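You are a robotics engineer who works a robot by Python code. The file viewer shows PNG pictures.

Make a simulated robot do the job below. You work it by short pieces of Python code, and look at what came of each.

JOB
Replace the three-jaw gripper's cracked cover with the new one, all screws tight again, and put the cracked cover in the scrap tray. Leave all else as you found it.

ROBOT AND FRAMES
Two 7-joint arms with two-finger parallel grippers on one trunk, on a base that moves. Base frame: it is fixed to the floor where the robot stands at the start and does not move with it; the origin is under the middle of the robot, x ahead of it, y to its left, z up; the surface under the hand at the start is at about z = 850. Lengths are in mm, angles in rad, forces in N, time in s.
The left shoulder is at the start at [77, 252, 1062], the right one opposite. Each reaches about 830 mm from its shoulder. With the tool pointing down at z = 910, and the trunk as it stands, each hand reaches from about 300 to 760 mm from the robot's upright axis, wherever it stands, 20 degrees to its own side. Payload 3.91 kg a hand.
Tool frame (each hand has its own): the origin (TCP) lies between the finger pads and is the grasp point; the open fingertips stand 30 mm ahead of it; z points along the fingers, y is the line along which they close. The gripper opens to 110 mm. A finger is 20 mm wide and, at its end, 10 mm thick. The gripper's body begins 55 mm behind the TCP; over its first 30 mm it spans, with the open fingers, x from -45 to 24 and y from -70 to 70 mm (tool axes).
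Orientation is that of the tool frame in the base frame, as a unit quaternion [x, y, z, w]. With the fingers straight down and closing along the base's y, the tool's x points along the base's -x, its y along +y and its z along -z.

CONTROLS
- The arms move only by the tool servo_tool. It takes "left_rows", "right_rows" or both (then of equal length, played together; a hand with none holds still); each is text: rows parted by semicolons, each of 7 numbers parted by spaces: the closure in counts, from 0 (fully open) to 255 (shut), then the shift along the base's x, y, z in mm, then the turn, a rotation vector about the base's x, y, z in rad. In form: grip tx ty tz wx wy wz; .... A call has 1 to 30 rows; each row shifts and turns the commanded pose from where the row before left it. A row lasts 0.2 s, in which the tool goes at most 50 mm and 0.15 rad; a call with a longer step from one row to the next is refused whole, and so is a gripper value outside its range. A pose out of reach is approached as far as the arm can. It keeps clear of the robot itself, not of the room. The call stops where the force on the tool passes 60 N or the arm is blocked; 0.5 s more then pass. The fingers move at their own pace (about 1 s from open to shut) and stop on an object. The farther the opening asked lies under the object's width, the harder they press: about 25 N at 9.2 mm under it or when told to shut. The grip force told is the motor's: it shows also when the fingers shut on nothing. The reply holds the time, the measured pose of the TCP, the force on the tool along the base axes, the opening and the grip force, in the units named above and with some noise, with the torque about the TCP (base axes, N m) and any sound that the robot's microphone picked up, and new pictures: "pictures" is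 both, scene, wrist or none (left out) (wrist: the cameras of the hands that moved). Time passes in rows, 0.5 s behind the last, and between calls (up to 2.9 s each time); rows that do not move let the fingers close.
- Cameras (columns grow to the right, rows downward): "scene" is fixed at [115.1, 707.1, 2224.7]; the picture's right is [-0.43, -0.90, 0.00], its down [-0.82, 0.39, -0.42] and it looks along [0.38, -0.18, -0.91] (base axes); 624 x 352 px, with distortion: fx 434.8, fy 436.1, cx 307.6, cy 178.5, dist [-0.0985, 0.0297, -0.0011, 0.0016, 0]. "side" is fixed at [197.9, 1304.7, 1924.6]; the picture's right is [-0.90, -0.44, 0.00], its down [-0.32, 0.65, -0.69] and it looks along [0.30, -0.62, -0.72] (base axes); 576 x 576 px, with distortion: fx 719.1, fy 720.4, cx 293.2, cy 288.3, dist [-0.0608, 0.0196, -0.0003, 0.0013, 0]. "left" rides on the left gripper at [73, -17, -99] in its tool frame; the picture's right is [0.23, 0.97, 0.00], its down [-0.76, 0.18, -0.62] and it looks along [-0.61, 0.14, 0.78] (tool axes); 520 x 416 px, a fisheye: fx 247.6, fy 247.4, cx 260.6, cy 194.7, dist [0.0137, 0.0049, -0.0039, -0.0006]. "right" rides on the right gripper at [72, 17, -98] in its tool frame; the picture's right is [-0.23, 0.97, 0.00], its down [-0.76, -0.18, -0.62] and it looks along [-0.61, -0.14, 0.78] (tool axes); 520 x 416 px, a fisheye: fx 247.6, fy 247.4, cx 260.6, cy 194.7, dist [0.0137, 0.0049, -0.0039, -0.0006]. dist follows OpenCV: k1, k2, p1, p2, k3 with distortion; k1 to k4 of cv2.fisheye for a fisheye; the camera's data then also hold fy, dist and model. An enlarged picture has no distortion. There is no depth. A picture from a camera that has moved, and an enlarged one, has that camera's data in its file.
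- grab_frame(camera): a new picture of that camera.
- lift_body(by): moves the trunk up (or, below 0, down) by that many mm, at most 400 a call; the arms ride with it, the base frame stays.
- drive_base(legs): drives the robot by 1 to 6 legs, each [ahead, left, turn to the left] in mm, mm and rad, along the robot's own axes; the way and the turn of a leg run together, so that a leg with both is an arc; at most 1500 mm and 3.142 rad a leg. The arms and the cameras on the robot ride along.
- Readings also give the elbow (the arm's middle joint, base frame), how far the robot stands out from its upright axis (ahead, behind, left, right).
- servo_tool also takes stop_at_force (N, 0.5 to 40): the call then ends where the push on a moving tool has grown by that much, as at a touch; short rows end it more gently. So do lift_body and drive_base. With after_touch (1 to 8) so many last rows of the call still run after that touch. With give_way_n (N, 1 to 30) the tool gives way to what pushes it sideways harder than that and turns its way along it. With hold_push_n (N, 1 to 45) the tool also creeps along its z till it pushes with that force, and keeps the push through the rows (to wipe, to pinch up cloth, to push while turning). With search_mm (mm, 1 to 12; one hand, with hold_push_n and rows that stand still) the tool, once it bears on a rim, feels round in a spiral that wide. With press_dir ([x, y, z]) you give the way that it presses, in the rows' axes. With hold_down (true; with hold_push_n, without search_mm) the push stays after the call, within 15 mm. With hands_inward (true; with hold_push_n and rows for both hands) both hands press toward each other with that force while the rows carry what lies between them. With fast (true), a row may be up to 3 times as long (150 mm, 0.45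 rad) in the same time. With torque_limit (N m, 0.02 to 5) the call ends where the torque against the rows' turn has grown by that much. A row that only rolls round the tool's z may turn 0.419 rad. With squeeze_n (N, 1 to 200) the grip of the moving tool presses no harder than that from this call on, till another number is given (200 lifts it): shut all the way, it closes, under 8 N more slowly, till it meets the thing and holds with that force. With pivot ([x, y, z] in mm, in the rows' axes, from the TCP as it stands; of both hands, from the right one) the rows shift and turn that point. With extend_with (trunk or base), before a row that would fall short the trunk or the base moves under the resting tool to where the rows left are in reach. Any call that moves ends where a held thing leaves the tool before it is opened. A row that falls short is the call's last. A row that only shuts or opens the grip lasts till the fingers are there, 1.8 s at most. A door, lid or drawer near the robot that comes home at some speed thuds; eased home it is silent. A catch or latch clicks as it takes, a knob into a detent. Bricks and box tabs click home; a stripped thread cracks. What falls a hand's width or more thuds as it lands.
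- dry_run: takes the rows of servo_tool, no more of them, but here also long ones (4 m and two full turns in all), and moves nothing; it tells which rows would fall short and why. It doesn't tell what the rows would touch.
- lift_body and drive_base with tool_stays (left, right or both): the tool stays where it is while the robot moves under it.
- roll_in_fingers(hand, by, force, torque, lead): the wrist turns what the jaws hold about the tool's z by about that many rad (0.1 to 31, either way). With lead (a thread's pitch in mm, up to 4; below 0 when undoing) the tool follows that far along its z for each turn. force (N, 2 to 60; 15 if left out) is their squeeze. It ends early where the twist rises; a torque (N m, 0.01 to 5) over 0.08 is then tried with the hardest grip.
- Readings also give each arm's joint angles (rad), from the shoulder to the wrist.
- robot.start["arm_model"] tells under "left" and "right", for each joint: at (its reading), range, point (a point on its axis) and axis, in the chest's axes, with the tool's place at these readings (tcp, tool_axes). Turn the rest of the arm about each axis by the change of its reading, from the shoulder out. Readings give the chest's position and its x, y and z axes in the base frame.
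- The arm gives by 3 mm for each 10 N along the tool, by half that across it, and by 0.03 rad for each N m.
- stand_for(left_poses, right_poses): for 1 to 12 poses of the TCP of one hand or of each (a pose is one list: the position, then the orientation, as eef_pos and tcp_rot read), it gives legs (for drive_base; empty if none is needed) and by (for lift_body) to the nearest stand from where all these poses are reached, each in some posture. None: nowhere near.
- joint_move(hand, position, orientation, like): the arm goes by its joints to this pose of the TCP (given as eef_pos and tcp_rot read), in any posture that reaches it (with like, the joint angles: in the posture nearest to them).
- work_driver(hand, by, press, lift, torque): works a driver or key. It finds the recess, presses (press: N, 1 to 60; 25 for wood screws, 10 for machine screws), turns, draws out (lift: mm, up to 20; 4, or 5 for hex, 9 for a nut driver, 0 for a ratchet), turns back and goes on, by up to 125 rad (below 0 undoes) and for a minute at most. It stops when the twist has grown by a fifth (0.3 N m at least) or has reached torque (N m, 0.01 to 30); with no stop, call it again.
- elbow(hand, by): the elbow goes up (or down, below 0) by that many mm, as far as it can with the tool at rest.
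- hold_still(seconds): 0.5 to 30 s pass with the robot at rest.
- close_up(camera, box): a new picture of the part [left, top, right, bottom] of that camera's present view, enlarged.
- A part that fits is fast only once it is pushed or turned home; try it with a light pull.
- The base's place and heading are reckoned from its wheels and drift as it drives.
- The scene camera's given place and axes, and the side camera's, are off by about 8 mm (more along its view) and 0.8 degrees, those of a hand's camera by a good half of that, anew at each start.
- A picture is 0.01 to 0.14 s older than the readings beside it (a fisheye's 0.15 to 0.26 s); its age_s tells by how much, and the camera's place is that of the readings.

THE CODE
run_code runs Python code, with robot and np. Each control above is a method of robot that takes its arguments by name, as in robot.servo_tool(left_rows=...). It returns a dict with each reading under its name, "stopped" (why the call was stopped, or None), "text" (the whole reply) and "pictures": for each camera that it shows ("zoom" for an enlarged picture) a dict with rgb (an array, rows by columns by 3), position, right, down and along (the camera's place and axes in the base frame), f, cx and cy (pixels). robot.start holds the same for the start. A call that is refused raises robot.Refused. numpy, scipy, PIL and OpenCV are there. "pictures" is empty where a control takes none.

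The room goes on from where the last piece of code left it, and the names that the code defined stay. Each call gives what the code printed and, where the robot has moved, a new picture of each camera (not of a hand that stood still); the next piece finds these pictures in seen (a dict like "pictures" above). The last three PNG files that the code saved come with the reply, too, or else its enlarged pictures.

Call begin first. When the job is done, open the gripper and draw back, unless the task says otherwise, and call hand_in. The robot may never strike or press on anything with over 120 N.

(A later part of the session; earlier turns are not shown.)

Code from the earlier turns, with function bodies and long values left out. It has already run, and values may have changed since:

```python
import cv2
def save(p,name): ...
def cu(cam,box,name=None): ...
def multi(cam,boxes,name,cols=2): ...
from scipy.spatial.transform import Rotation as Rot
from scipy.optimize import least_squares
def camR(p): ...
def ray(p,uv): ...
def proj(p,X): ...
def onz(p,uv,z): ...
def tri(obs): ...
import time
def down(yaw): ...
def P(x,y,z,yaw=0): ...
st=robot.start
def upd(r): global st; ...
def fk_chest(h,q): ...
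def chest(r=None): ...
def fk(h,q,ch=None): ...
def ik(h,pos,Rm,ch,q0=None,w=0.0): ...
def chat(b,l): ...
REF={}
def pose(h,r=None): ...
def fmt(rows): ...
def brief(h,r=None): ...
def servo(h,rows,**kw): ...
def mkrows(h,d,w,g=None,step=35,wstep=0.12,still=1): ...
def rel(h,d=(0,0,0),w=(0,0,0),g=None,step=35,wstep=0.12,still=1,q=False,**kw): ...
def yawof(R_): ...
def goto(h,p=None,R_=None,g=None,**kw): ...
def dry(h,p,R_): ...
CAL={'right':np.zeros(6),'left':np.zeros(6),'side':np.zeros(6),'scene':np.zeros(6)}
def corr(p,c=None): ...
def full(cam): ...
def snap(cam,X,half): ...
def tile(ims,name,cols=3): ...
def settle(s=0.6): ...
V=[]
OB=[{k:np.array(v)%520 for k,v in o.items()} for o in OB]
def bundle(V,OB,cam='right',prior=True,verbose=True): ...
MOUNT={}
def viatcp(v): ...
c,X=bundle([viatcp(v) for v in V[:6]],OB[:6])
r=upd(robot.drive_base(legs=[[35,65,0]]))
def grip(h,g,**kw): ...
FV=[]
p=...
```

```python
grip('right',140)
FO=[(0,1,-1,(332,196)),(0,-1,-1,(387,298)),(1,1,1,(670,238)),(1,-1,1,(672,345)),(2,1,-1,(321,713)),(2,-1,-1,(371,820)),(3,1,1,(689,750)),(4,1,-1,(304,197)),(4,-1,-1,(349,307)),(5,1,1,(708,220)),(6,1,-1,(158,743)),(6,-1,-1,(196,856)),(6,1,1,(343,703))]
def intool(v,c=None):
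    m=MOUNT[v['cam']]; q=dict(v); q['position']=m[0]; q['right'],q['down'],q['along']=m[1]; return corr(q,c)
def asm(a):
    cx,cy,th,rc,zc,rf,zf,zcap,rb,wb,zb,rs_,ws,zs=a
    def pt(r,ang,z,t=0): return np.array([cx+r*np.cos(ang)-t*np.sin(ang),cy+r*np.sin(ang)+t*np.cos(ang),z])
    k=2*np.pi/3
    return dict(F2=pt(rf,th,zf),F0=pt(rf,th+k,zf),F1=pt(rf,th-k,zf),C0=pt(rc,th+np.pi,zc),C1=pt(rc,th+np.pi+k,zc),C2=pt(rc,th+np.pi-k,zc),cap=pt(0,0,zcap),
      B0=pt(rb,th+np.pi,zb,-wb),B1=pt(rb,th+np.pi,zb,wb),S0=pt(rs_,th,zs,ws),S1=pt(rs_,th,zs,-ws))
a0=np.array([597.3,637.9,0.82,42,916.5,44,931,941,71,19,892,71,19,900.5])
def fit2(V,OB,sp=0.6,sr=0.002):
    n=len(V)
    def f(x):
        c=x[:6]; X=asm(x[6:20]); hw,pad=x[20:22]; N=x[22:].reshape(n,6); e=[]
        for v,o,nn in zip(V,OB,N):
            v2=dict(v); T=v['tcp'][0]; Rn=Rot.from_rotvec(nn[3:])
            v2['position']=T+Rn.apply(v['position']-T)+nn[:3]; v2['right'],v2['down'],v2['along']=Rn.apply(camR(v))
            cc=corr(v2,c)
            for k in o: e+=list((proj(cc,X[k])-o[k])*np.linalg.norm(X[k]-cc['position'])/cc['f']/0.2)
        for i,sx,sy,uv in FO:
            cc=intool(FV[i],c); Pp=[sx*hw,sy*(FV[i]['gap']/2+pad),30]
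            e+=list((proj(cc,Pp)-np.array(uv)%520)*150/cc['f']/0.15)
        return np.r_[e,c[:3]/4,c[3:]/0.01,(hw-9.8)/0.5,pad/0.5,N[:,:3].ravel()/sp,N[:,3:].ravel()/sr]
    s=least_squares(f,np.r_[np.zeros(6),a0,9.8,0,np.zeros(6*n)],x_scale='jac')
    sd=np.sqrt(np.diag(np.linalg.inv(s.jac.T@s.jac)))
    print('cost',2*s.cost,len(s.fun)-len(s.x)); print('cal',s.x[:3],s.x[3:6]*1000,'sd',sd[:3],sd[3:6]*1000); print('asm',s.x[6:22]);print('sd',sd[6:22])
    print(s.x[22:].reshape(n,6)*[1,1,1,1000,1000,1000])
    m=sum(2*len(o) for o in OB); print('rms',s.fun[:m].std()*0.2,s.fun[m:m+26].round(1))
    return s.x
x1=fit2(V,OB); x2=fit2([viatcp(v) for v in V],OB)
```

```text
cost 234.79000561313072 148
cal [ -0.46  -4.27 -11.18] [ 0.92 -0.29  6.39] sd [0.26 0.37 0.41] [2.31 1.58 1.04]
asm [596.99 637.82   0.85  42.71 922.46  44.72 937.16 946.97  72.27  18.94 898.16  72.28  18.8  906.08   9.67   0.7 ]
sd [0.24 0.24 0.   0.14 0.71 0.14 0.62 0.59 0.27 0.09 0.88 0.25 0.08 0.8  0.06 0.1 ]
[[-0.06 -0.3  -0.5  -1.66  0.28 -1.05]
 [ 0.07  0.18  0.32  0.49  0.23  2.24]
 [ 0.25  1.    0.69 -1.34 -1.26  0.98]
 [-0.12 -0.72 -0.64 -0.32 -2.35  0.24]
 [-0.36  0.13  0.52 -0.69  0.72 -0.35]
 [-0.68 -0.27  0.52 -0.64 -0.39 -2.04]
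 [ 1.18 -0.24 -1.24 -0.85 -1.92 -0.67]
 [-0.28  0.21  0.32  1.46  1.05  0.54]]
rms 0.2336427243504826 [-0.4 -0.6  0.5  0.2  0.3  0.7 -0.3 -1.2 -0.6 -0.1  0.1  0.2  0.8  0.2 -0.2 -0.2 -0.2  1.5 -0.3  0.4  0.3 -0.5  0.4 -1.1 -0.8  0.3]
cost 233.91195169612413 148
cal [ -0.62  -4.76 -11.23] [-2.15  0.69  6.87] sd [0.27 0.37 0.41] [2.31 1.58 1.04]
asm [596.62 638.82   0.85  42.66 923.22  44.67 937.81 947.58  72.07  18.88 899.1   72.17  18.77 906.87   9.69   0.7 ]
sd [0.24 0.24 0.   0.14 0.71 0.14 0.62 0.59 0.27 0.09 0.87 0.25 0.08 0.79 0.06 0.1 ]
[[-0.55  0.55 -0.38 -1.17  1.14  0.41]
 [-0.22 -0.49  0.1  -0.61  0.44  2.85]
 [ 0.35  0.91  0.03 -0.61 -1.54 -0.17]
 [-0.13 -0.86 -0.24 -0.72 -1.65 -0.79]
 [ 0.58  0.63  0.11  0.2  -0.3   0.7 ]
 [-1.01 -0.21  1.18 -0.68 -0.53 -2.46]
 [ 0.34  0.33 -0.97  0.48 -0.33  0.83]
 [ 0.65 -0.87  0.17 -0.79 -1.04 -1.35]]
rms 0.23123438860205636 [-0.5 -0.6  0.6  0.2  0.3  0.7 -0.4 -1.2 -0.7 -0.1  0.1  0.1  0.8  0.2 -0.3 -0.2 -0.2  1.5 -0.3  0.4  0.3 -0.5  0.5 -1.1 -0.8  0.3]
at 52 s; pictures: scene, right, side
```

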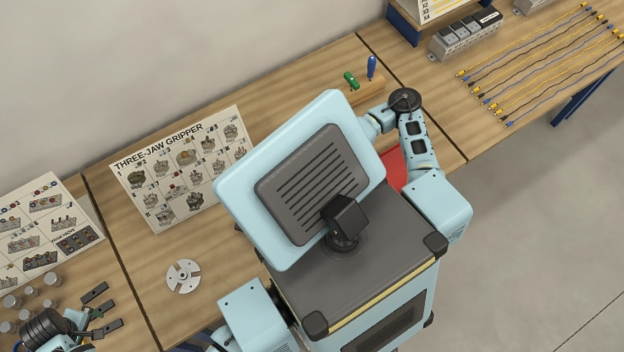

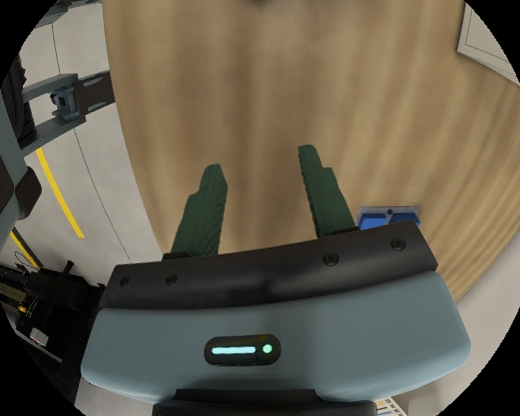

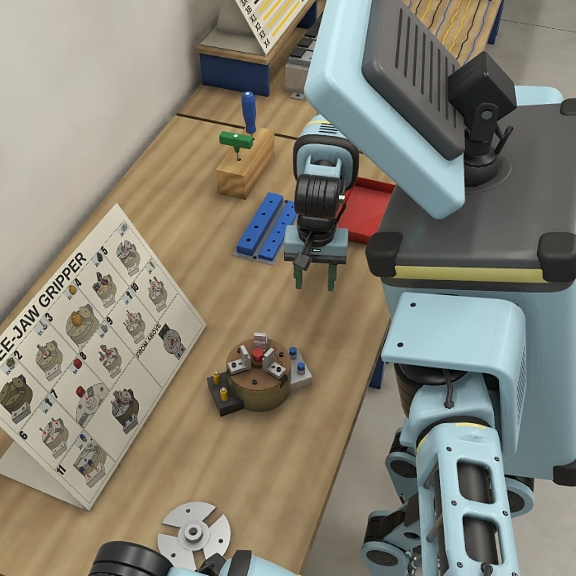

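```python
CAL['right']=x1[:6].copy()
grip('right',0)
goto('right',[720,290,990],-1.2); goto('right',[740,270,970],0.12); settle()
t=time.time(); z=snap('right',[770,264,865],95); print(time.time()-t)
def ortho(p,c,half,s=5,yaw=0,corrected=False):
    # top view, +x up (rotated by yaw), +y left
    if not corrected: p=corr(p)
    n=int(2*half*s); a=(np.arange(n)-(n-1)/2)/s
    U,Vv=np.meshgrid(a,a); ex=np.array([np.cos(yaw),np.sin(yaw),0]); ey=np.array([-np.sin(yaw),np.cos(yaw),0])
    Pw=np.array(c,float)-Vv.reshape(-1,1)*ex-U.reshape(-1,1)*ey
    uv=proj(p,Pw).astype(np.float32).reshape(n,n,2)
    return cv2.remap(np.asarray(p['rgb']),uv[...,0],uv[...,1],cv2.INTER_CUBIC)
save(z,'a.png'); save(ortho(z,[770,264,865],100,5),'b.png')
```

```text
right t 54.9 p [720.7 288.2 988.6] yaw -1.204 z -0.001 0.003 F [-0.3, 0.4, -0.5] T [0.02, -0.02, -0.01] gap 109.8 0.1 stop None
   > right joints allow a turn about the tool's z of: [3.84, -2.094]
right t 57.6 p [739.1 272.2 968.9] yaw 0.128 z 0.004 0.000 F [0.4, 0.4, -0.2] T [0.05, -0.03, -0.03] gap 109.8 0.0 stop None
   > right joints allow a turn about the tool's z of: [5.236, -0.698]
3.5955028533935547
at 58 s; pictures: scene, right, side, a.png, b.png
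```

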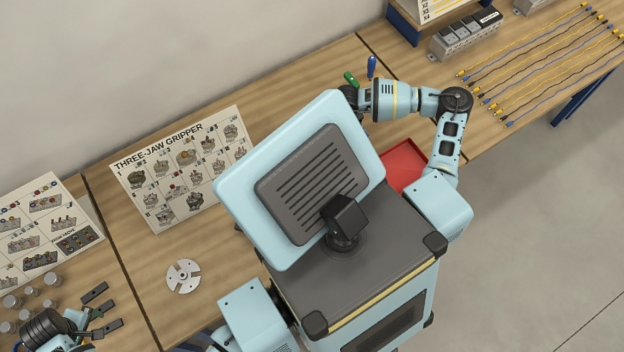

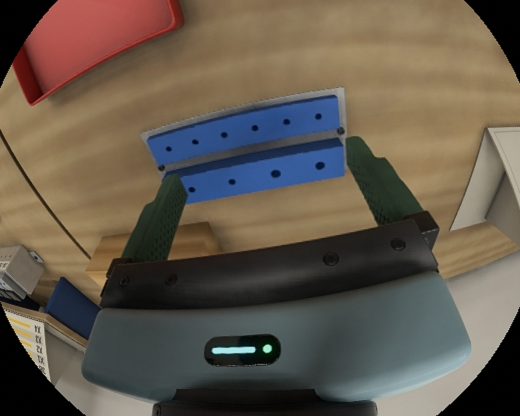

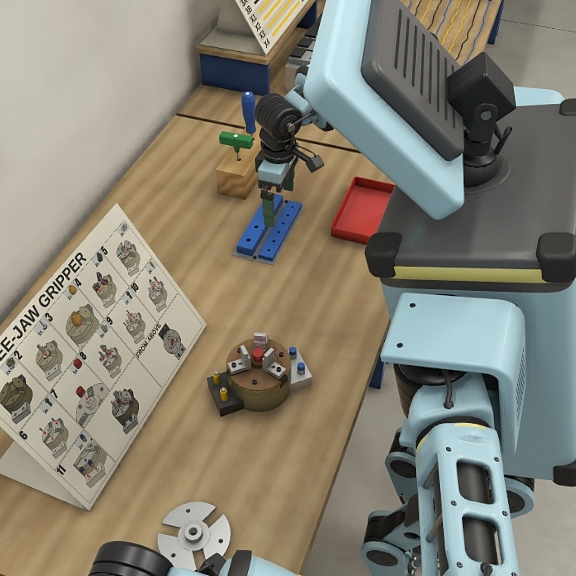

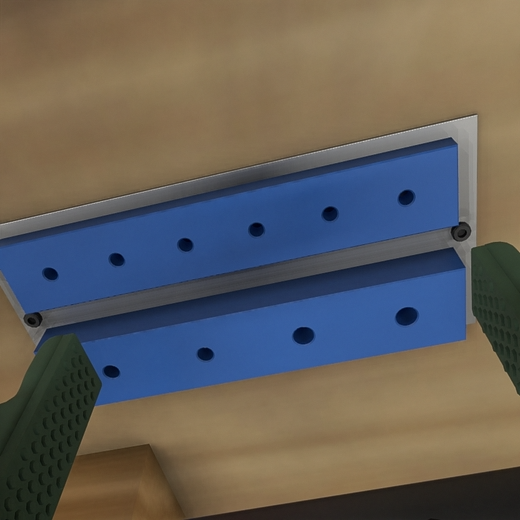

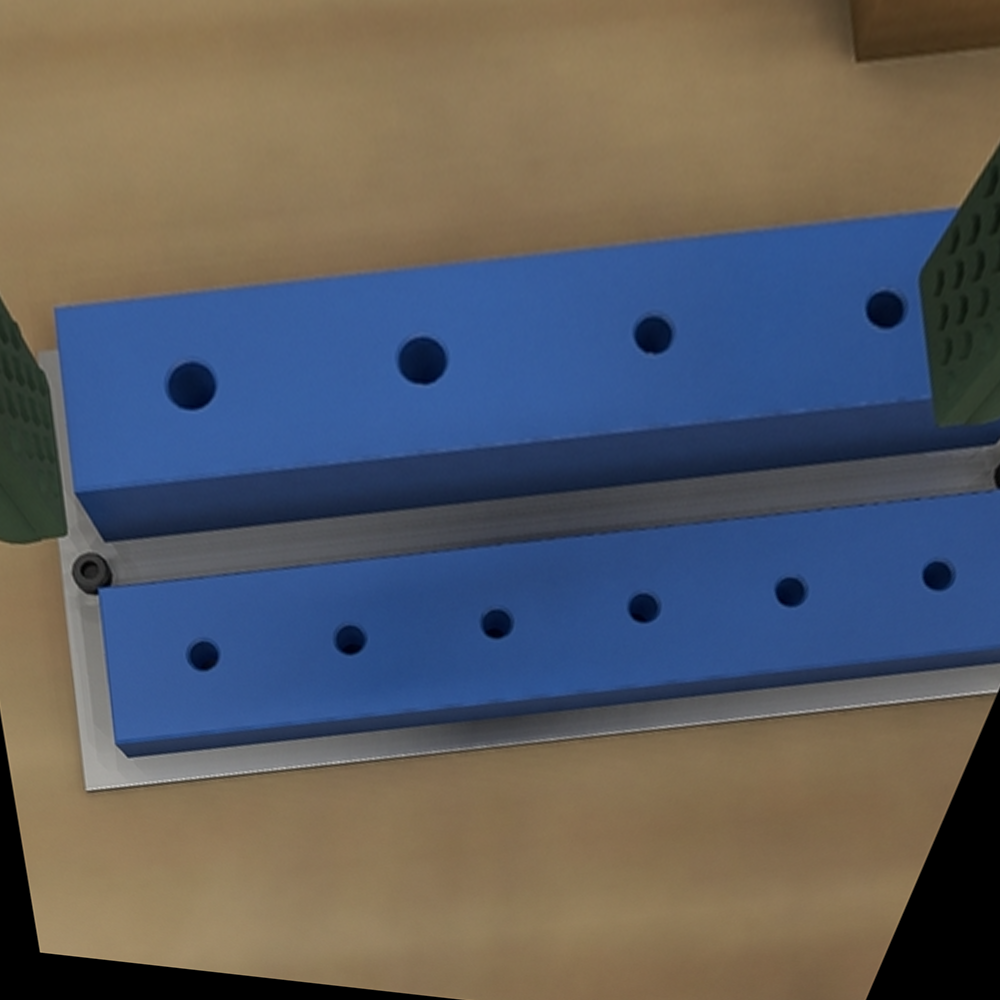

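```python
RV=[z]
RC=np.array([762,255,868.])
def look(h,target,yaw,dist,tilt=(0,0),back=25):
    R_=down(yaw)*Rot.from_rotvec([tilt[0],tilt[1],0])
    p=np.array(target)-R_.apply([-back,0,dist]); return p,R_
plan=[(0.12,170,(0,0),10),(0.5,110,(0,-0.3),10),(-0.4,110,(0,0.3),10),(-0.8,190,(0,0),20),(-1.4,100,(0,0),10),(-1.4,130,(0.3,0),10),(-1.4,130,(0,-0.35),0),(-2.2,120,(0,0),0),(-3.0,130,(0,0),-20),(-2.6,170,(0,0),-20),(-1.0,120,(-0.3,0),10),(0,75,(0,0),0)]
for yaw,d,tl,bk in plan:
    p,R_=look('right',RC,yaw,d,tl,bk)
    cam=p+R_.apply([72,17,-98])
    print(p,cam,np.linalg.norm(cam[:2]-[906,85]).round(),np.linalg.norm(cam[:2]-[894,163]).round())
```

```text
[ 752.07  253.8  1038.  ] [ 678.55  262.06 1136.  ] 288.0 237.0
[725.09 234.84 970.13] [ 631.16  202.89 1042.48] 299.0 266.0
[783.14 246.06 976.04] [ 753.08  277.23 1090.94] 246.0 181.0
[ 748.07  269.35 1058.  ] [ 710.1   332.84 1156.  ] 316.0 250.0
[760.3  264.85 968.  ] [ 764.82  338.7  1066.  ] 290.0 218.0
[798.16 271.38 992.19] [ 830.47  350.02 1080.79] 276.0 198.0
[754.42 298.93 990.12] [ 753.97  401.58 1057.49] 351.0 277.0
[762. 255. 988.] [ 818.12  303.21 1086.  ] 235.0 159.0
[742.2  252.18 998.  ] [ 815.88  245.51 1096.  ] 184.0 114.0
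[ 744.86  244.69 1038.  ] [ 815.32  267.24 1136.  ] 204.0 131.0
[726.76 244.25 982.64] [ 677.15  297.97 1081.29] 313.0 255.0
[762. 255. 943.] [ 690.  272. 1041.] 286.0 231.0
at 58 s; pictures: none, as the robot has not moved
```

```python
for yaw,d,tl,bk in plan:
    p,R_=look('right',RC,yaw,d,tl,bk)
    if yaw==0:
        goto('right',[750,265,1000],-0.5,q=True)
    r=goto('right',p,R_,q=True)
    if 'out of reach' in r['text']: brief('right')
    settle()
    RV.append(snap('right',RC,95))
brief('right')
tile([ortho(v,RC-[0,0,3],110,2) for v in RV],'a.png',4)
```

```text
right t 86.7 p [762.2 254.3 942.4] yaw -0.004 z 0.002 -0.002 F [0.7, 0.2, 0.4] T [-0.02, 0.04, -0.01] gap 109.8 0.2 stop None
at 87 s; pictures: scene, right, side, a.png
```

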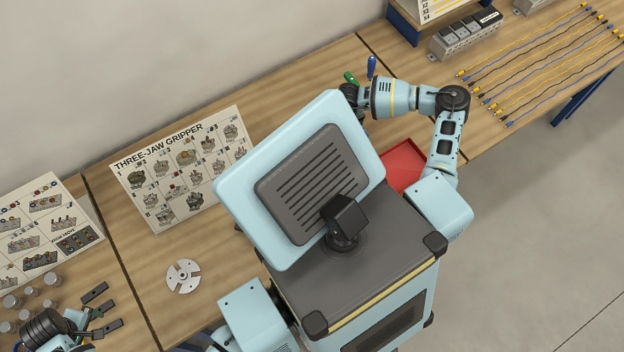

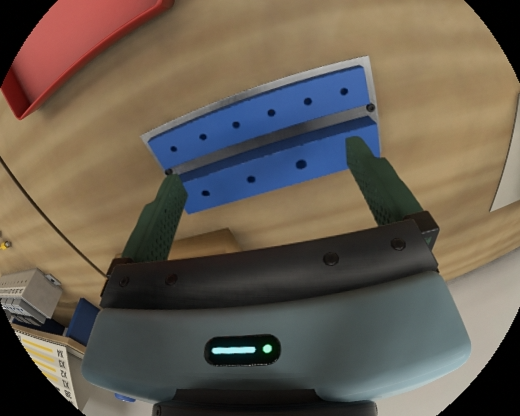

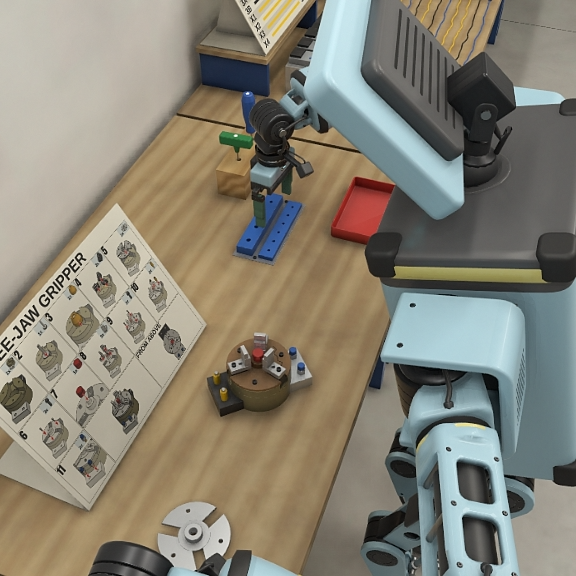

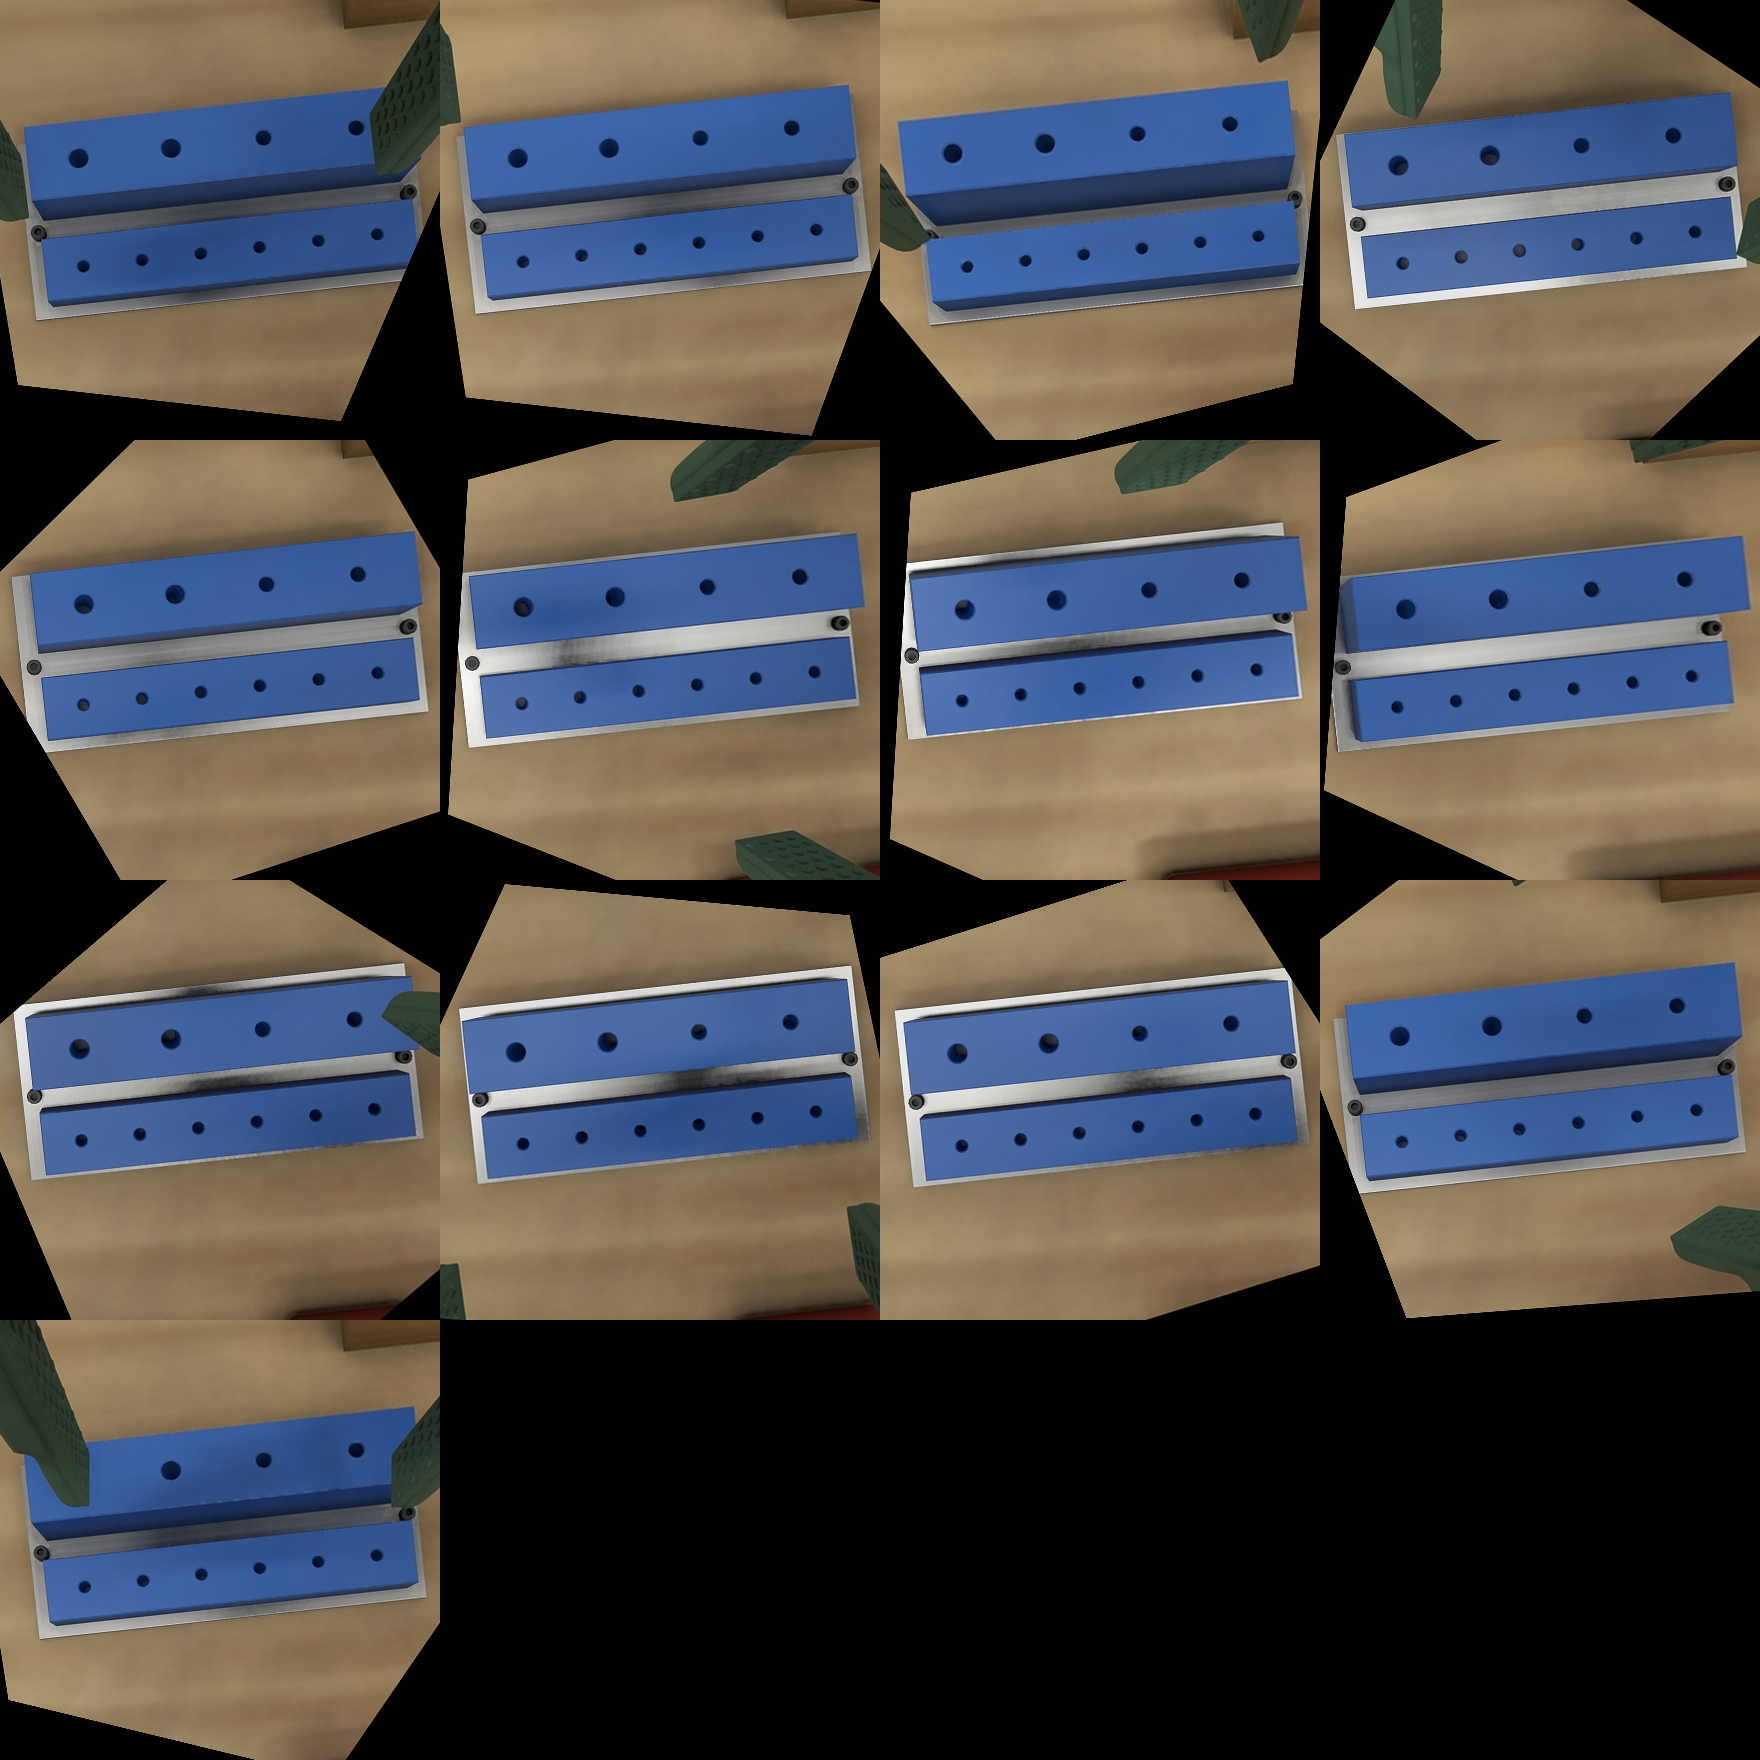

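```python
from scipy import ndimage as ndi
def rack(a):
    x,y,th,s1,z1,dx,s2,z2,dy=a
    ex=np.array([np.cos(th),np.sin(th),0]);ey=np.array([-np.sin(th),np.cos(th),0]);D={}
    for i in range(6): D['H%d'%i]=np.array([x,y,z1])+ey*(2.5-i)*s1
    for i in range(4): D['K%d'%i]=np.array([x,y,z2])+ex*dx+ey*((1.5-i)*s2+dy)
    return D
ra=np.array([746,250,0.11,29.5,862,50,46,872,0.])
def findhole(v,X,r,half=9,s=8):
    im=ortho(v,X,half,s).astype(float); b=ndi.gaussian_filter(im[...,2]-0.5*im[...,0],1)
    bg=np.median(b); 
    if np.median(im[...,2]-im[...,0])<40: return None
    m=b<bg*0.62; lab,n=ndi.label(ndi.binary_fill_holes(m))
    best=None
    for k in range(1,n+1):
        mm=lab==k; ar=mm.sum()/s/s
        if 0.6<ar/(np.pi*r*r)<1.5 and not(mm[0].any() or mm[-1].any() or mm[:,0].any() or mm[:,-1].any()):
            cy,cx=ndi.center_of_mass(mm); c0=(im.shape[0]-1)/2
            best=np.array(X)+[-(cy-c0)/s,-(cx-c0)/s,0],np.sqrt(ar/np.pi)
    return best
def detect_rack(v,ra):
    o={}
    for n,Xp in rack(ra).items():
        b=findhole(v,Xp,3 if n[0]=='H' else (4.7 if n<'K2' else 3.7))
        if b is not None: o[n]=proj(corr(v),b[0])
    return o
def fit3(sets,src=lambda v:v,sp=0.6,sr=0.002,fing=True,free_f=False):
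    # sets: list of (views, obs, model, a0, sigma)
    na=[len(s[3]) for s in sets]; nv=sum(len(s[0]) for s in sets); base=9+sum(na)
    SV=[[src(v) for v in s[0]] for s in sets]
    def f(x,full=False):
        c=x[:6]; hw,pad,fs=x[6:9]; N=x[base:].reshape(nv,6); e=[];k0=9;j=0;parts=[]
        for (V_,O_,mod,_,sg),n_,VV in zip(sets,na,SV):
            X=mod(x[k0:k0+n_]);k0+=n_;ee=[]
            for v,o in zip(VV,O_):
                nn=N[j];j+=1
                v2=dict(v); T=v['tcp'][0]; Rn=Rot.from_rotvec(nn[3:]).as_matrix()
                v2['position']=T+Rn@(v['position']-T)+nn[:3]; v2['right'],v2['down'],v2['along']=camR(v)@Rn.T
                cc=corr(v2,c); cc['f']=cc['f']*(1+fs); Xs=np.array([X[k] for k in o]); U=np.array([o[k] for k in o])
                ee+=list(((proj(cc,Xs)-U)*np.linalg.norm(Xs-cc['position'],axis=1)[:,None]/cc['f']).ravel())
            parts.append(np.std(ee)); e+=list(np.array(ee)/sg)
        ee=[]
        for i,sx,sy,uv in FO:
            cc=intool(FV[i],c); cc['f']=cc['f']*(1+fs); Pp=[sx*hw,sy*(FV[i]['gap']/2+pad),30]
            ee+=list((proj(cc,Pp)-np.array(uv)%520)*150/cc['f'])
        parts.append(np.std(ee)); e+=list(np.array(ee)/(0.15 if fing else 100))
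        if full: return parts
        return np.r_[e,c[:3]/8,c[3:]/0.015,(hw-9.8)/0.5,pad/0.5,fs/(0.02 if free_f else 1e-5),N[:,:3].ravel()/sp,N[:,3:].ravel()/sr]
    s=least_squares(f,np.r_[CAL['right'],9.8,0,0,np.concatenate([s[3] for s in sets]),np.zeros(6*nv)],x_scale='jac',max_nfev=12)
    sd=np.sqrt(np.diag(np.linalg.inv(s.jac.T@s.jac)))
    print('cost',round(2*s.cost),len(s.fun)-len(s.x),'rms',np.array(f(s.x,True))); print('cal',s.x[:3],s.x[3:6]*1000,'sd',sd[:3],sd[3:6]*1000,'hw,pad,f',s.x[6:9]*[1,1,100]); print('model',s.x[9:base])
    N=s.x[base:].reshape(nv,6)*[1,1,1,1000,1000,1000]; print('noise sd',N.std(0))
    return s.x,N
RO=[detect_rack(v,ra) for v in RV]; print([len(o) for o in RO])
x,N=fit3([(RV,RO,rack,ra,0.08)],fing=False)
ra=x[9:18]; RO=[detect_rack(v,ra) for v in RV]; print([len(o) for o in RO])
x,N=fit3([(RV,RO,rack,ra,0.08)],fing=False)
x,N=fit3([(RV,RO,rack,ra,0.08)],fing=False,free_f=True)
x,N=fit3([(RV,RO,rack,ra,0.08)],src=viatcp)
x,N=fit3([(RV,RO,rack,ra,0.08)],free_f=True)
x,N=fit3([(RV,RO,rack,ra,0.08)]); print(N)
```

```text
[10, 10, 10, 10, 10, 10, 10, 10, 10, 10, 10, 10, 9]
cost 96 275 rms [0.04 0.36]
cal [-0.7  -2.64 -9.98] [11.06  2.85  3.76] sd [0.44 0.75 1.38] [0.82 2.52 2.83] hw,pad,f [ 9.8  0.  -0. ]
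model [748.08 250.25   0.11  29.77 861.59  47.64  44.65 871.43   2.46]
noise sd [0.77 0.4  0.44 0.77 1.02 1.11]
[10, 10, 10, 10, 10, 10, 10, 10, 10, 10, 10, 10, 9]
cost 98 275 rms [0.04 0.36]
cal [-0.68 -2.62 -9.97] [11.13  2.65  4.05] sd [0.44 0.75 1.38] [0.82 2.52 2.83] hw,pad,f [ 9.8  0.  -0. ]
model [748.07 250.25   0.11  29.77 861.58  47.64  44.65 871.42   2.47]
noise sd [0.76 0.4  0.44 0.8  1.04 1.1 ]
cost 98 275 rms [0.04 0.36]
cal [-0.68 -2.62 -9.95] [11.11  2.66  4.05] sd [0.44 0.75 1.38] [0.83 2.52 2.83] hw,pad,f [ 9.8   0.   -0.02]
model [748.07 250.25   0.11  29.77 861.59  47.64  44.65 871.42   2.47]
noise sd [0.76 0.4  0.44 0.79 1.04 1.1 ]
cost 112 275 rms [0.04 0.09]
cal [ -0.72  -2.91 -11.35] [9.23 1.14 5.61] sd [0.2  0.14 0.38] [0.8  1.21 0.95] hw,pad,f [ 9.65  0.76 -0.  ]
model [747.02 251.38   0.11  30.02 860.36  48.07  45.04 870.23   2.49]
noise sd [0.44 0.56 0.58 1.05 0.84 1.54]
cost 114 275 rms [0.04 0.09]
cal [ -0.74  -2.68 -10.92] [10.96  1.43  5.53] sd [0.2  0.14 0.41] [0.82 1.22 0.95] hw,pad,f [ 9.62  0.68 -0.03]
model [747.88 250.26   0.11  29.93 861.02  47.91  44.9  870.92   2.48]
noise sd [0.78 0.46 0.44 0.86 0.95 1.09]
cost 114 275 rms [0.04 0.09]
cal [ -0.74  -2.67 -10.96] [11.    1.41  5.53] sd [0.2  0.14 0.38] [0.8  1.22 0.95] hw,pad,f [ 9.62  0.68 -0.  ]
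model [747.88 250.26   0.11  29.93 861.03  47.9   44.9  870.92   2.48]
noise sd [0.78 0.47 0.44 0.86 0.95 1.09]
[[ 0.47  0.43 -0.75  1.47 -0.38  0.54]
 [-0.64 -0.05  0.3   0.11  1.35 -0.62]
 [-0.47  0.59  0.38  1.08 -0.11  1.08]
 [ 0.44 -0.4   0.65  0.52  0.45  0.98]
 [ 0.45  0.18  0.3  -0.45 -0.49  0.49]
 [ 0.2   0.24  0.27 -0.28  0.73 -1.21]
 [-0.44  0.23 -0.27  0.91 -0.38  2.09]
 [ 1.57 -0.8  -0.27 -1.02 -1.13  0.96]
 [-1.01 -0.64  0.26  1.23  0.47 -0.07]
 [ 0.03  0.12  0.16  0.23 -0.39 -1.71]
 [ 0.36 -0.4   0.14 -0.5  -0.97 -1.04]
 [-1.56 -0.31 -0.9  -1.47  2.33 -1.09]
 [ 0.6   0.81 -0.28  0.67 -0.77  0.78]]
at 87 s; pictures: none, as the robot has not moved
```

```python
x,N=fit3([(RV,RO,rack,ra,0.08)],src=viatcp)
CAL['right']=x[:6].copy(); ra=x[9:18].copy(); RK=rack(ra); print(RK)
_snap=snap
def snap(cam,X,half):
    z=_snap(cam,X,half)
    return viatcp(z) if cam in('left','right') else z
TV=[]
TT=np.array([896,163,980.])
for p,yaw in [([790,200,1050],0.0),([840,200,1100],0.3),([880,230,1100],-1.0)]:
    goto('right',p,yaw); settle(); TV.append(snap('right',TT,85))
tile(TV,'a.png',3)
```

```text
cost 112 275 rms [0.04 0.09]
cal [ -0.72  -2.91 -11.35] [9.23 1.14 5.61] sd [0.2  0.14 0.38] [0.8  1.21 0.95] hw,pad,f [ 9.65  0.76 -0.  ]
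model [747.02 251.38   0.11  30.02 860.36  48.07  45.04 870.23   2.49]
noise sd [0.44 0.56 0.58 1.05 0.84 1.54]
{'H0': array([738.83, 325.99, 860.36]), 'H1': array([742.11, 296.15, 860.36]), 'H2': array([745.38, 266.3 , 860.36]), 'H3': array([748.66, 236.46, 860.36]), 'H4': array([751.94, 206.61, 860.36]), 'H5': array([755.21, 176.77, 860.36]), 'K0': array([787.16, 326.26, 870.23]), 'K1': array([792.08, 281.48, 870.23]), 'K2': array([796.99, 236.71, 870.23]), 'K3': array([801.91, 191.94, 870.23])}
right t 87.9 p [ 789.6  199.5 1050.7] yaw -0.004 z 0.002 -0.000 F [0.5, 0.3, -0.4] T [0.01, -0.02, 0.02] gap 109.8 0.1 stop None
   > right joints allow a turn about the tool's z of: [5.411, -0.524]
right t 89.5 p [ 840.4  199.8 1098.7] yaw 0.303 z -0.002 0.010 F [-0.6, -0.9, -1.0] T [-0.02, 0.02, -0.02] gap 109.8 0.3 stop None
   > right joints allow a turn about the tool's z of: [5.76, -0.175]
right t 92.8 p [ 879.6  229.6 1100.7] yaw -1.002 z -0.001 -0.002 F [-0.6, 1.2, 0.0] T [0.02, 0.0, 0.03] gap 109.8 0.1 stop None
   > right joints allow a turn about the tool's z of: [4.538, -1.396]
at 93 s; pictures: scene, right, side, a.png
```

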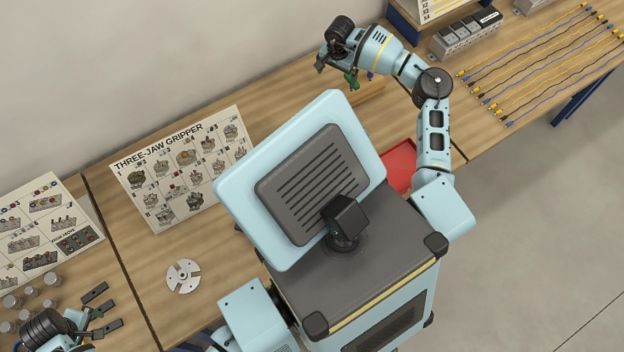

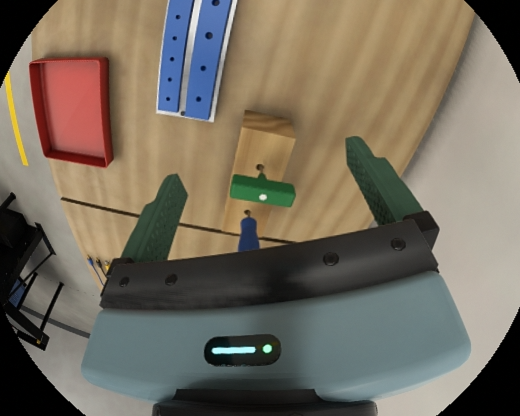

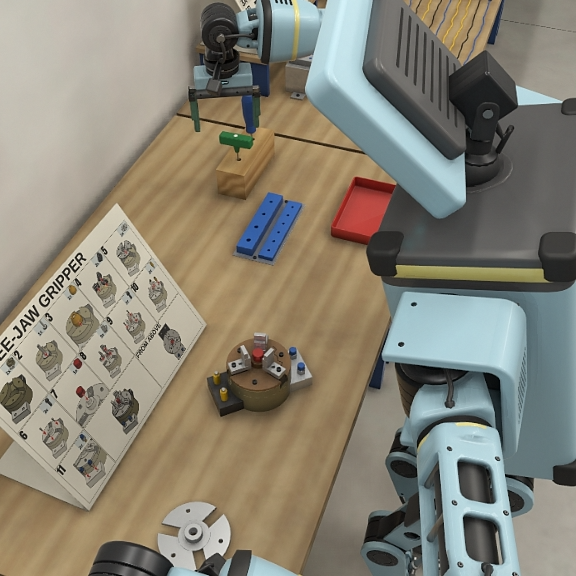

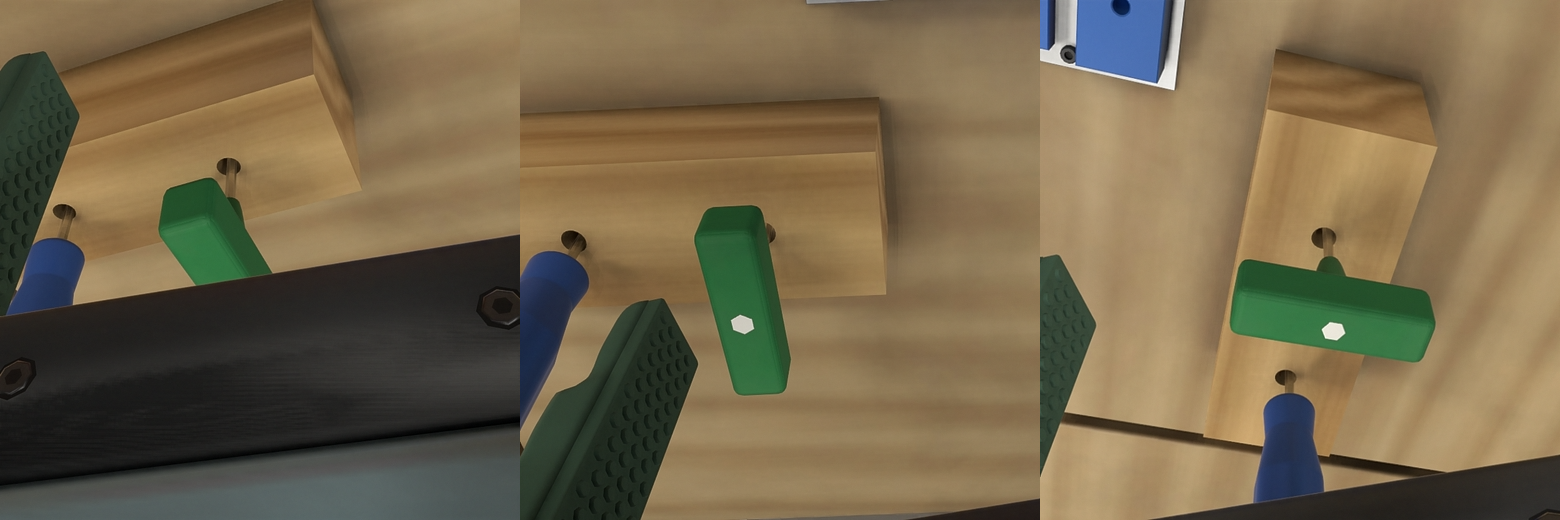

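```python
C_=[corr(v) for v in TV]
print('mark',tri([(C_[1],(222,325)),(C_[2],(293,331))]))
print('holeT',tri([(C_[0],(228,166)),(C_[2],(283,237))]))
print('holeB',tri([(C_[0],(64,212)),(C_[1],(53,241)),(C_[2],(245,377))]))
print('corner',tri([(C_[0],(314,75)),(C_[1],(357,152)),(C_[2],(228,109))]))
print('corner2',tri([(C_[0],(361,190)),(C_[1],(366,294)),(C_[2],(397,147))]))
print('cornerbottom',tri([(C_[1],(359,97)),(C_[2],(236,49))]))
M=tri([(C_[1],(222,325)),(C_[2],(293,331))])[0]
tile([ortho(TV[1],M,50,5),ortho(TV[2],M,50,5)],'a.png')
tile([REF['side_tool'],REF['side_rack']],'b.png')
```

```text
mark (array([913.46, 142.32, 984.19]), [0.41, 0.41])
holeT (array([909.75, 141.13, 919.17]), [0.9, 0.9])
holeB (array([919.  ,  56.5 , 919.28]), [0.98, 0.59, 1.22])
corner (array([869.88, 189.47, 919.3 ]), [0.83, 0.44, 0.64])
corner2 (array([939.19, 196.44, 918.53]), [0.83, 0.37, 0.7])
cornerbottom (array([869.9 , 188.85, 846.28]), [0.35, 0.35])
at 93 s; pictures: a.png, b.png
```

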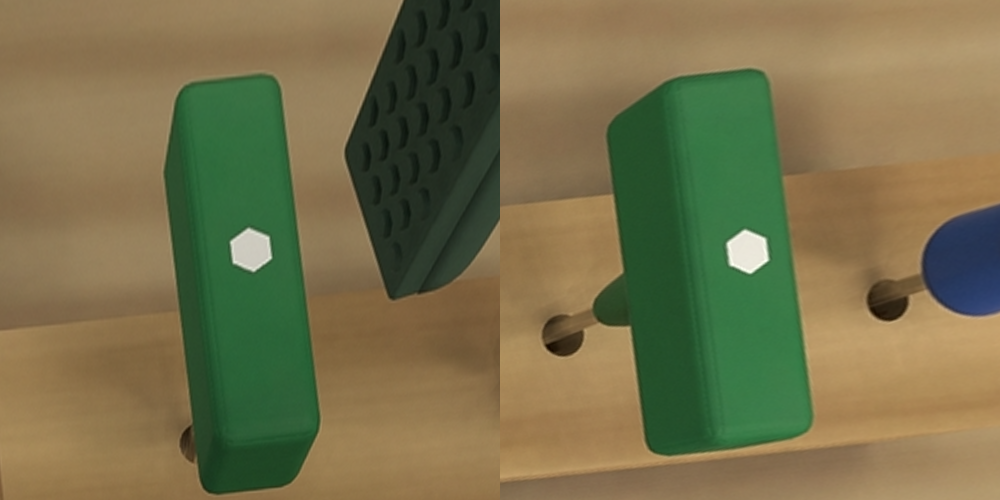

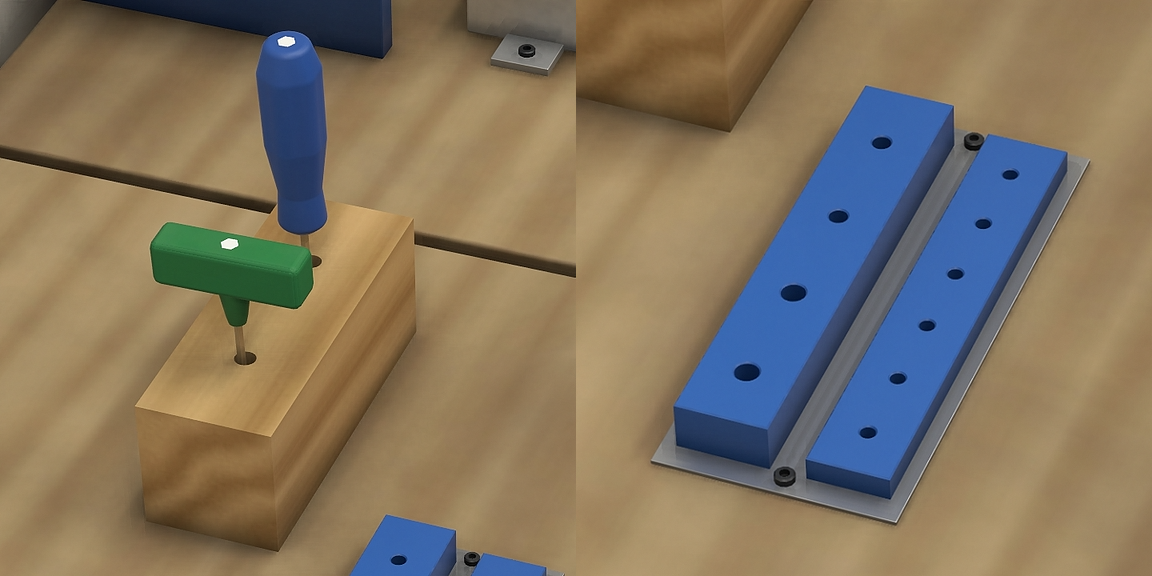

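```python
def vslice(p,c,half,s=8,hz=None,nrm=None):
    # image of the vertical plane through c that faces the camera (or with given horizontal normal); returns image and right-direction
    p=corr(p); c=np.array(c,float); d=c-p['position'] if nrm is None else np.array(nrm,float); d=np.array([d[0],d[1],0]); d/=np.linalg.norm(d); e=np.cross(d,[0,0,1.])
    hz=hz or half; n=int(2*half*s); m=int(2*hz*s)
    U,W=np.meshgrid((np.arange(n)-(n-1)/2)/s,(np.arange(m)-(m-1)/2)/s)
    uv=proj(p,c+U.reshape(-1,1)*e-W.reshape(-1,1)*np.array([0,0,1.])).astype(np.float32).reshape(m,n,2)
    return cv2.remap(np.asarray(p['rgb']),uv[...,0],uv[...,1],cv2.INTER_CUBIC),e
def grid(im,s,step=5,col=(255,0,0)):
    im=im.copy(); H,W=im.shape[:2]; ov=im.copy()
    for k in range(-40,41):
        x=int(round((W-1)/2+k*step*s)); y=int(round((H-1)/2+k*step*s)); c=(0,255,255) if k==0 else col
        cv2.line(ov,(x,0),(x,H),c,1); cv2.line(ov,(0,y),(W,y),c,1)
    return cv2.addWeighted(im,0.65,ov,0.35,0)
z=snap('right',[910,141,950],45)
a,e=vslice(z,[909.75,141.1,950],45,8,45,nrm=[0.12,-1,0]); print(e)
b,e=vslice(TV[0],[909.75,141.1,950],30,8,45,nrm=[1,0.12,0]); print(e)
tile([grid(a,8),grid(b,8)],'a.png')
dry('right',[913,142,980],0.12)
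```

```text
[-0.99 -0.12  0.  ]
[ 0.12 -0.99  0.  ]
every row is in reach
at 93 s; pictures: scene, side, a.png
```

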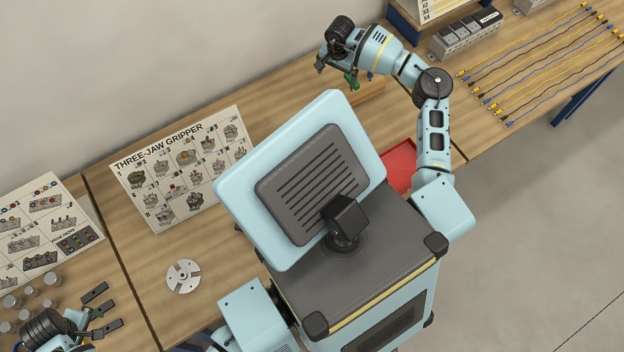

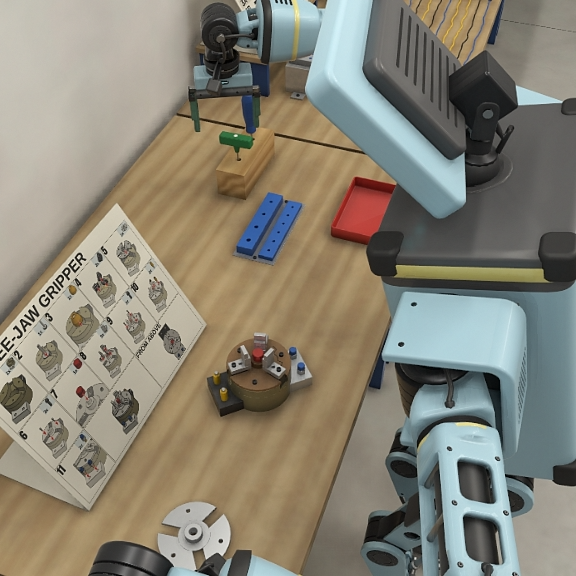

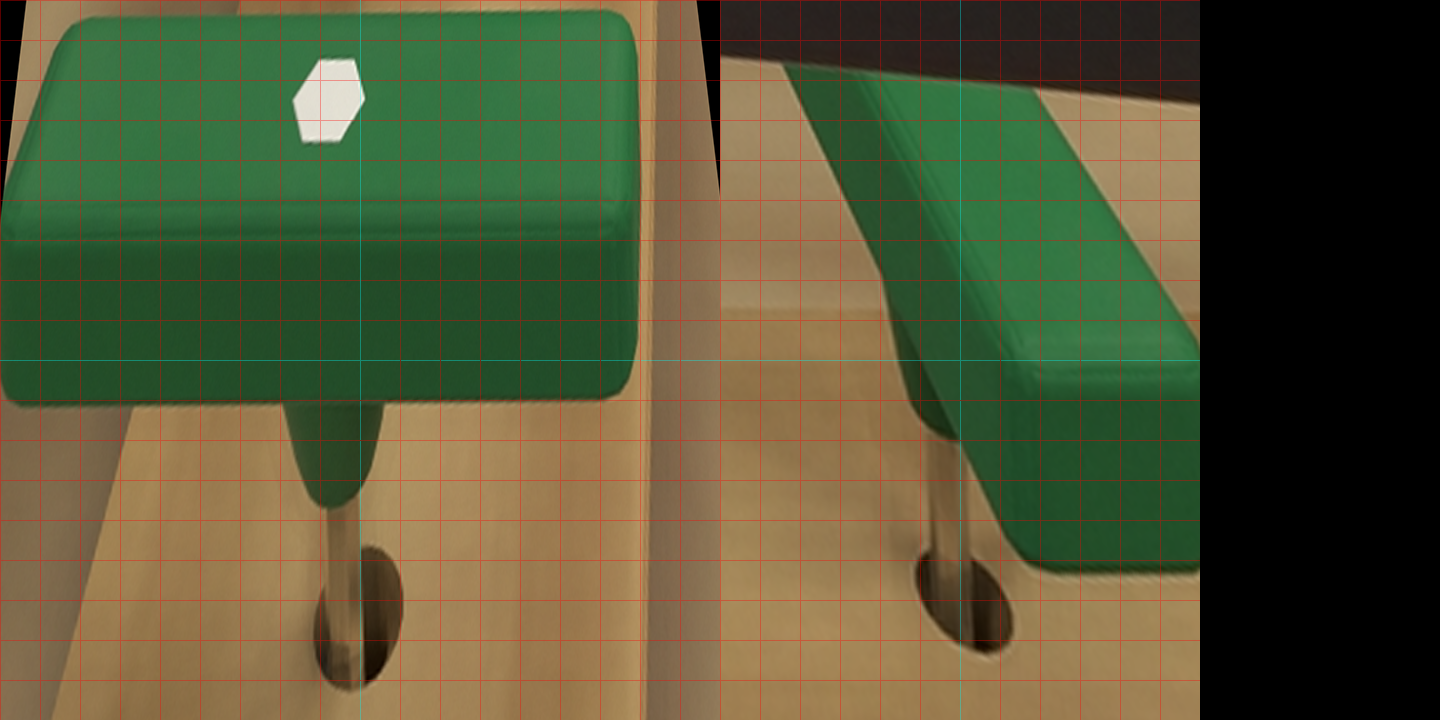

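```python
for k in REF: REF[k]=dict(REF[k]); REF[k]['cam']=k.split('_')[0]
SO=[(REF['side_rack'],np.array(u)-[576,0],RK[k]) for k,u in dict(H0=(868,432),H1=(898,378),H2=(927,325),H3=(955,274),H4=(983,223),H5=(1010,174),K0=(747,372),K1=(793,292),K2=(838,216),K3=(881,142)).items()]
SO+=[(REF['side_tool'],np.array(u),np.array(X_)) for u,X_ in [((229,243),M),((245,358),[909.75,141.1,919.2]),((271,436),[869.9,189.5,919.3]),((135,406),[939.2,196.4,918.5])]]
def fitside(SO):
    def f(c): return np.r_[np.concatenate([(proj(corr(p,c),X_)-u)*np.linalg.norm(X_-p['position'])/p['f'] for p,u,X_ in SO])/0.4,c[:3]/15,c[3:]/0.02]
    s=least_squares(f,np.zeros(6),x_scale='jac'); print(s.x[:3],s.x[3:]*1000,(s.fun[:-6]*0.4).round(1)); return s.x
CAL['side']=fitside(SO)
o,d=ray(corr(REF['side_tool']),(286,41)); print('blue top',o+d*(57-o[1])/d[1])
KY=0.12
RKEY=Rot.from_rotvec(0.029*np.array([-np.sin(KY),np.cos(KY),0]))*down(KY)
goto('right',[880,200,1090],-0.3,g=150)
goto('right',M-RKEY.apply([0,0,70]),RKEY); settle(); brief('right')
z=snap('right',M,45); save(z,'a.png')
p,R_=pose('right')
im=np.asarray(z['rgb']).astype(int); m=(im.min(2)>190); cy,cx=ndi.center_of_mass(m); print(cx,cy,m.sum())
M2=onz(corr(z),(cx,cy),M[2]); print(M2, R_.inv().apply(M2-p))
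```

```text
[-5.78  0.53  8.43] [-2.85  1.51  3.18] [ 0.   0.  -0.  -0.1 -0.  -0.   0.1 -0.2  0.   0.   0.  -0.  -0.1 -0.1  0.1  0.2  0.   0.   0.1  0.2  0.2  0.4  0.2 -0.2 -0.6 -0.2 -0.  -0.1]
blue top [ 926.3    57.   1041.48]
right t 95.1 p [ 880.5  198.6 1091.2] yaw -0.293 z -0.002 -0.002 F [0.6, 0.8, 0.1] T [0.02, 0.02, 0.0] gap 45.7 0.0 stop None
   > right joints allow a turn about the tool's z of: [5.236, -0.524]
right t 96.5 p [ 913.7  142.9 1052.5] yaw 0.120 z -0.026 0.000 F [0.1, 0.3, -0.1] T [-0.01, -0.01, -0.02] gap 45.7 0.1 stop None
   > right joints allow a turn about the tool's z of: [5.934, 0.0]
right t 97.1 p [ 913.9  142.8 1052.6] yaw 0.120 z -0.028 -0.002 F [-0.3, -0.2, -0.1] T [0.0, -0.04, -0.03] gap 45.7 0.1 stop None
253.4198473282443 267.2442748091603 131
[909.62 141.78 984.19] [ 2.46 -0.62 68.5 ]
at 97 s; pictures: scene, right, side, a.png
```

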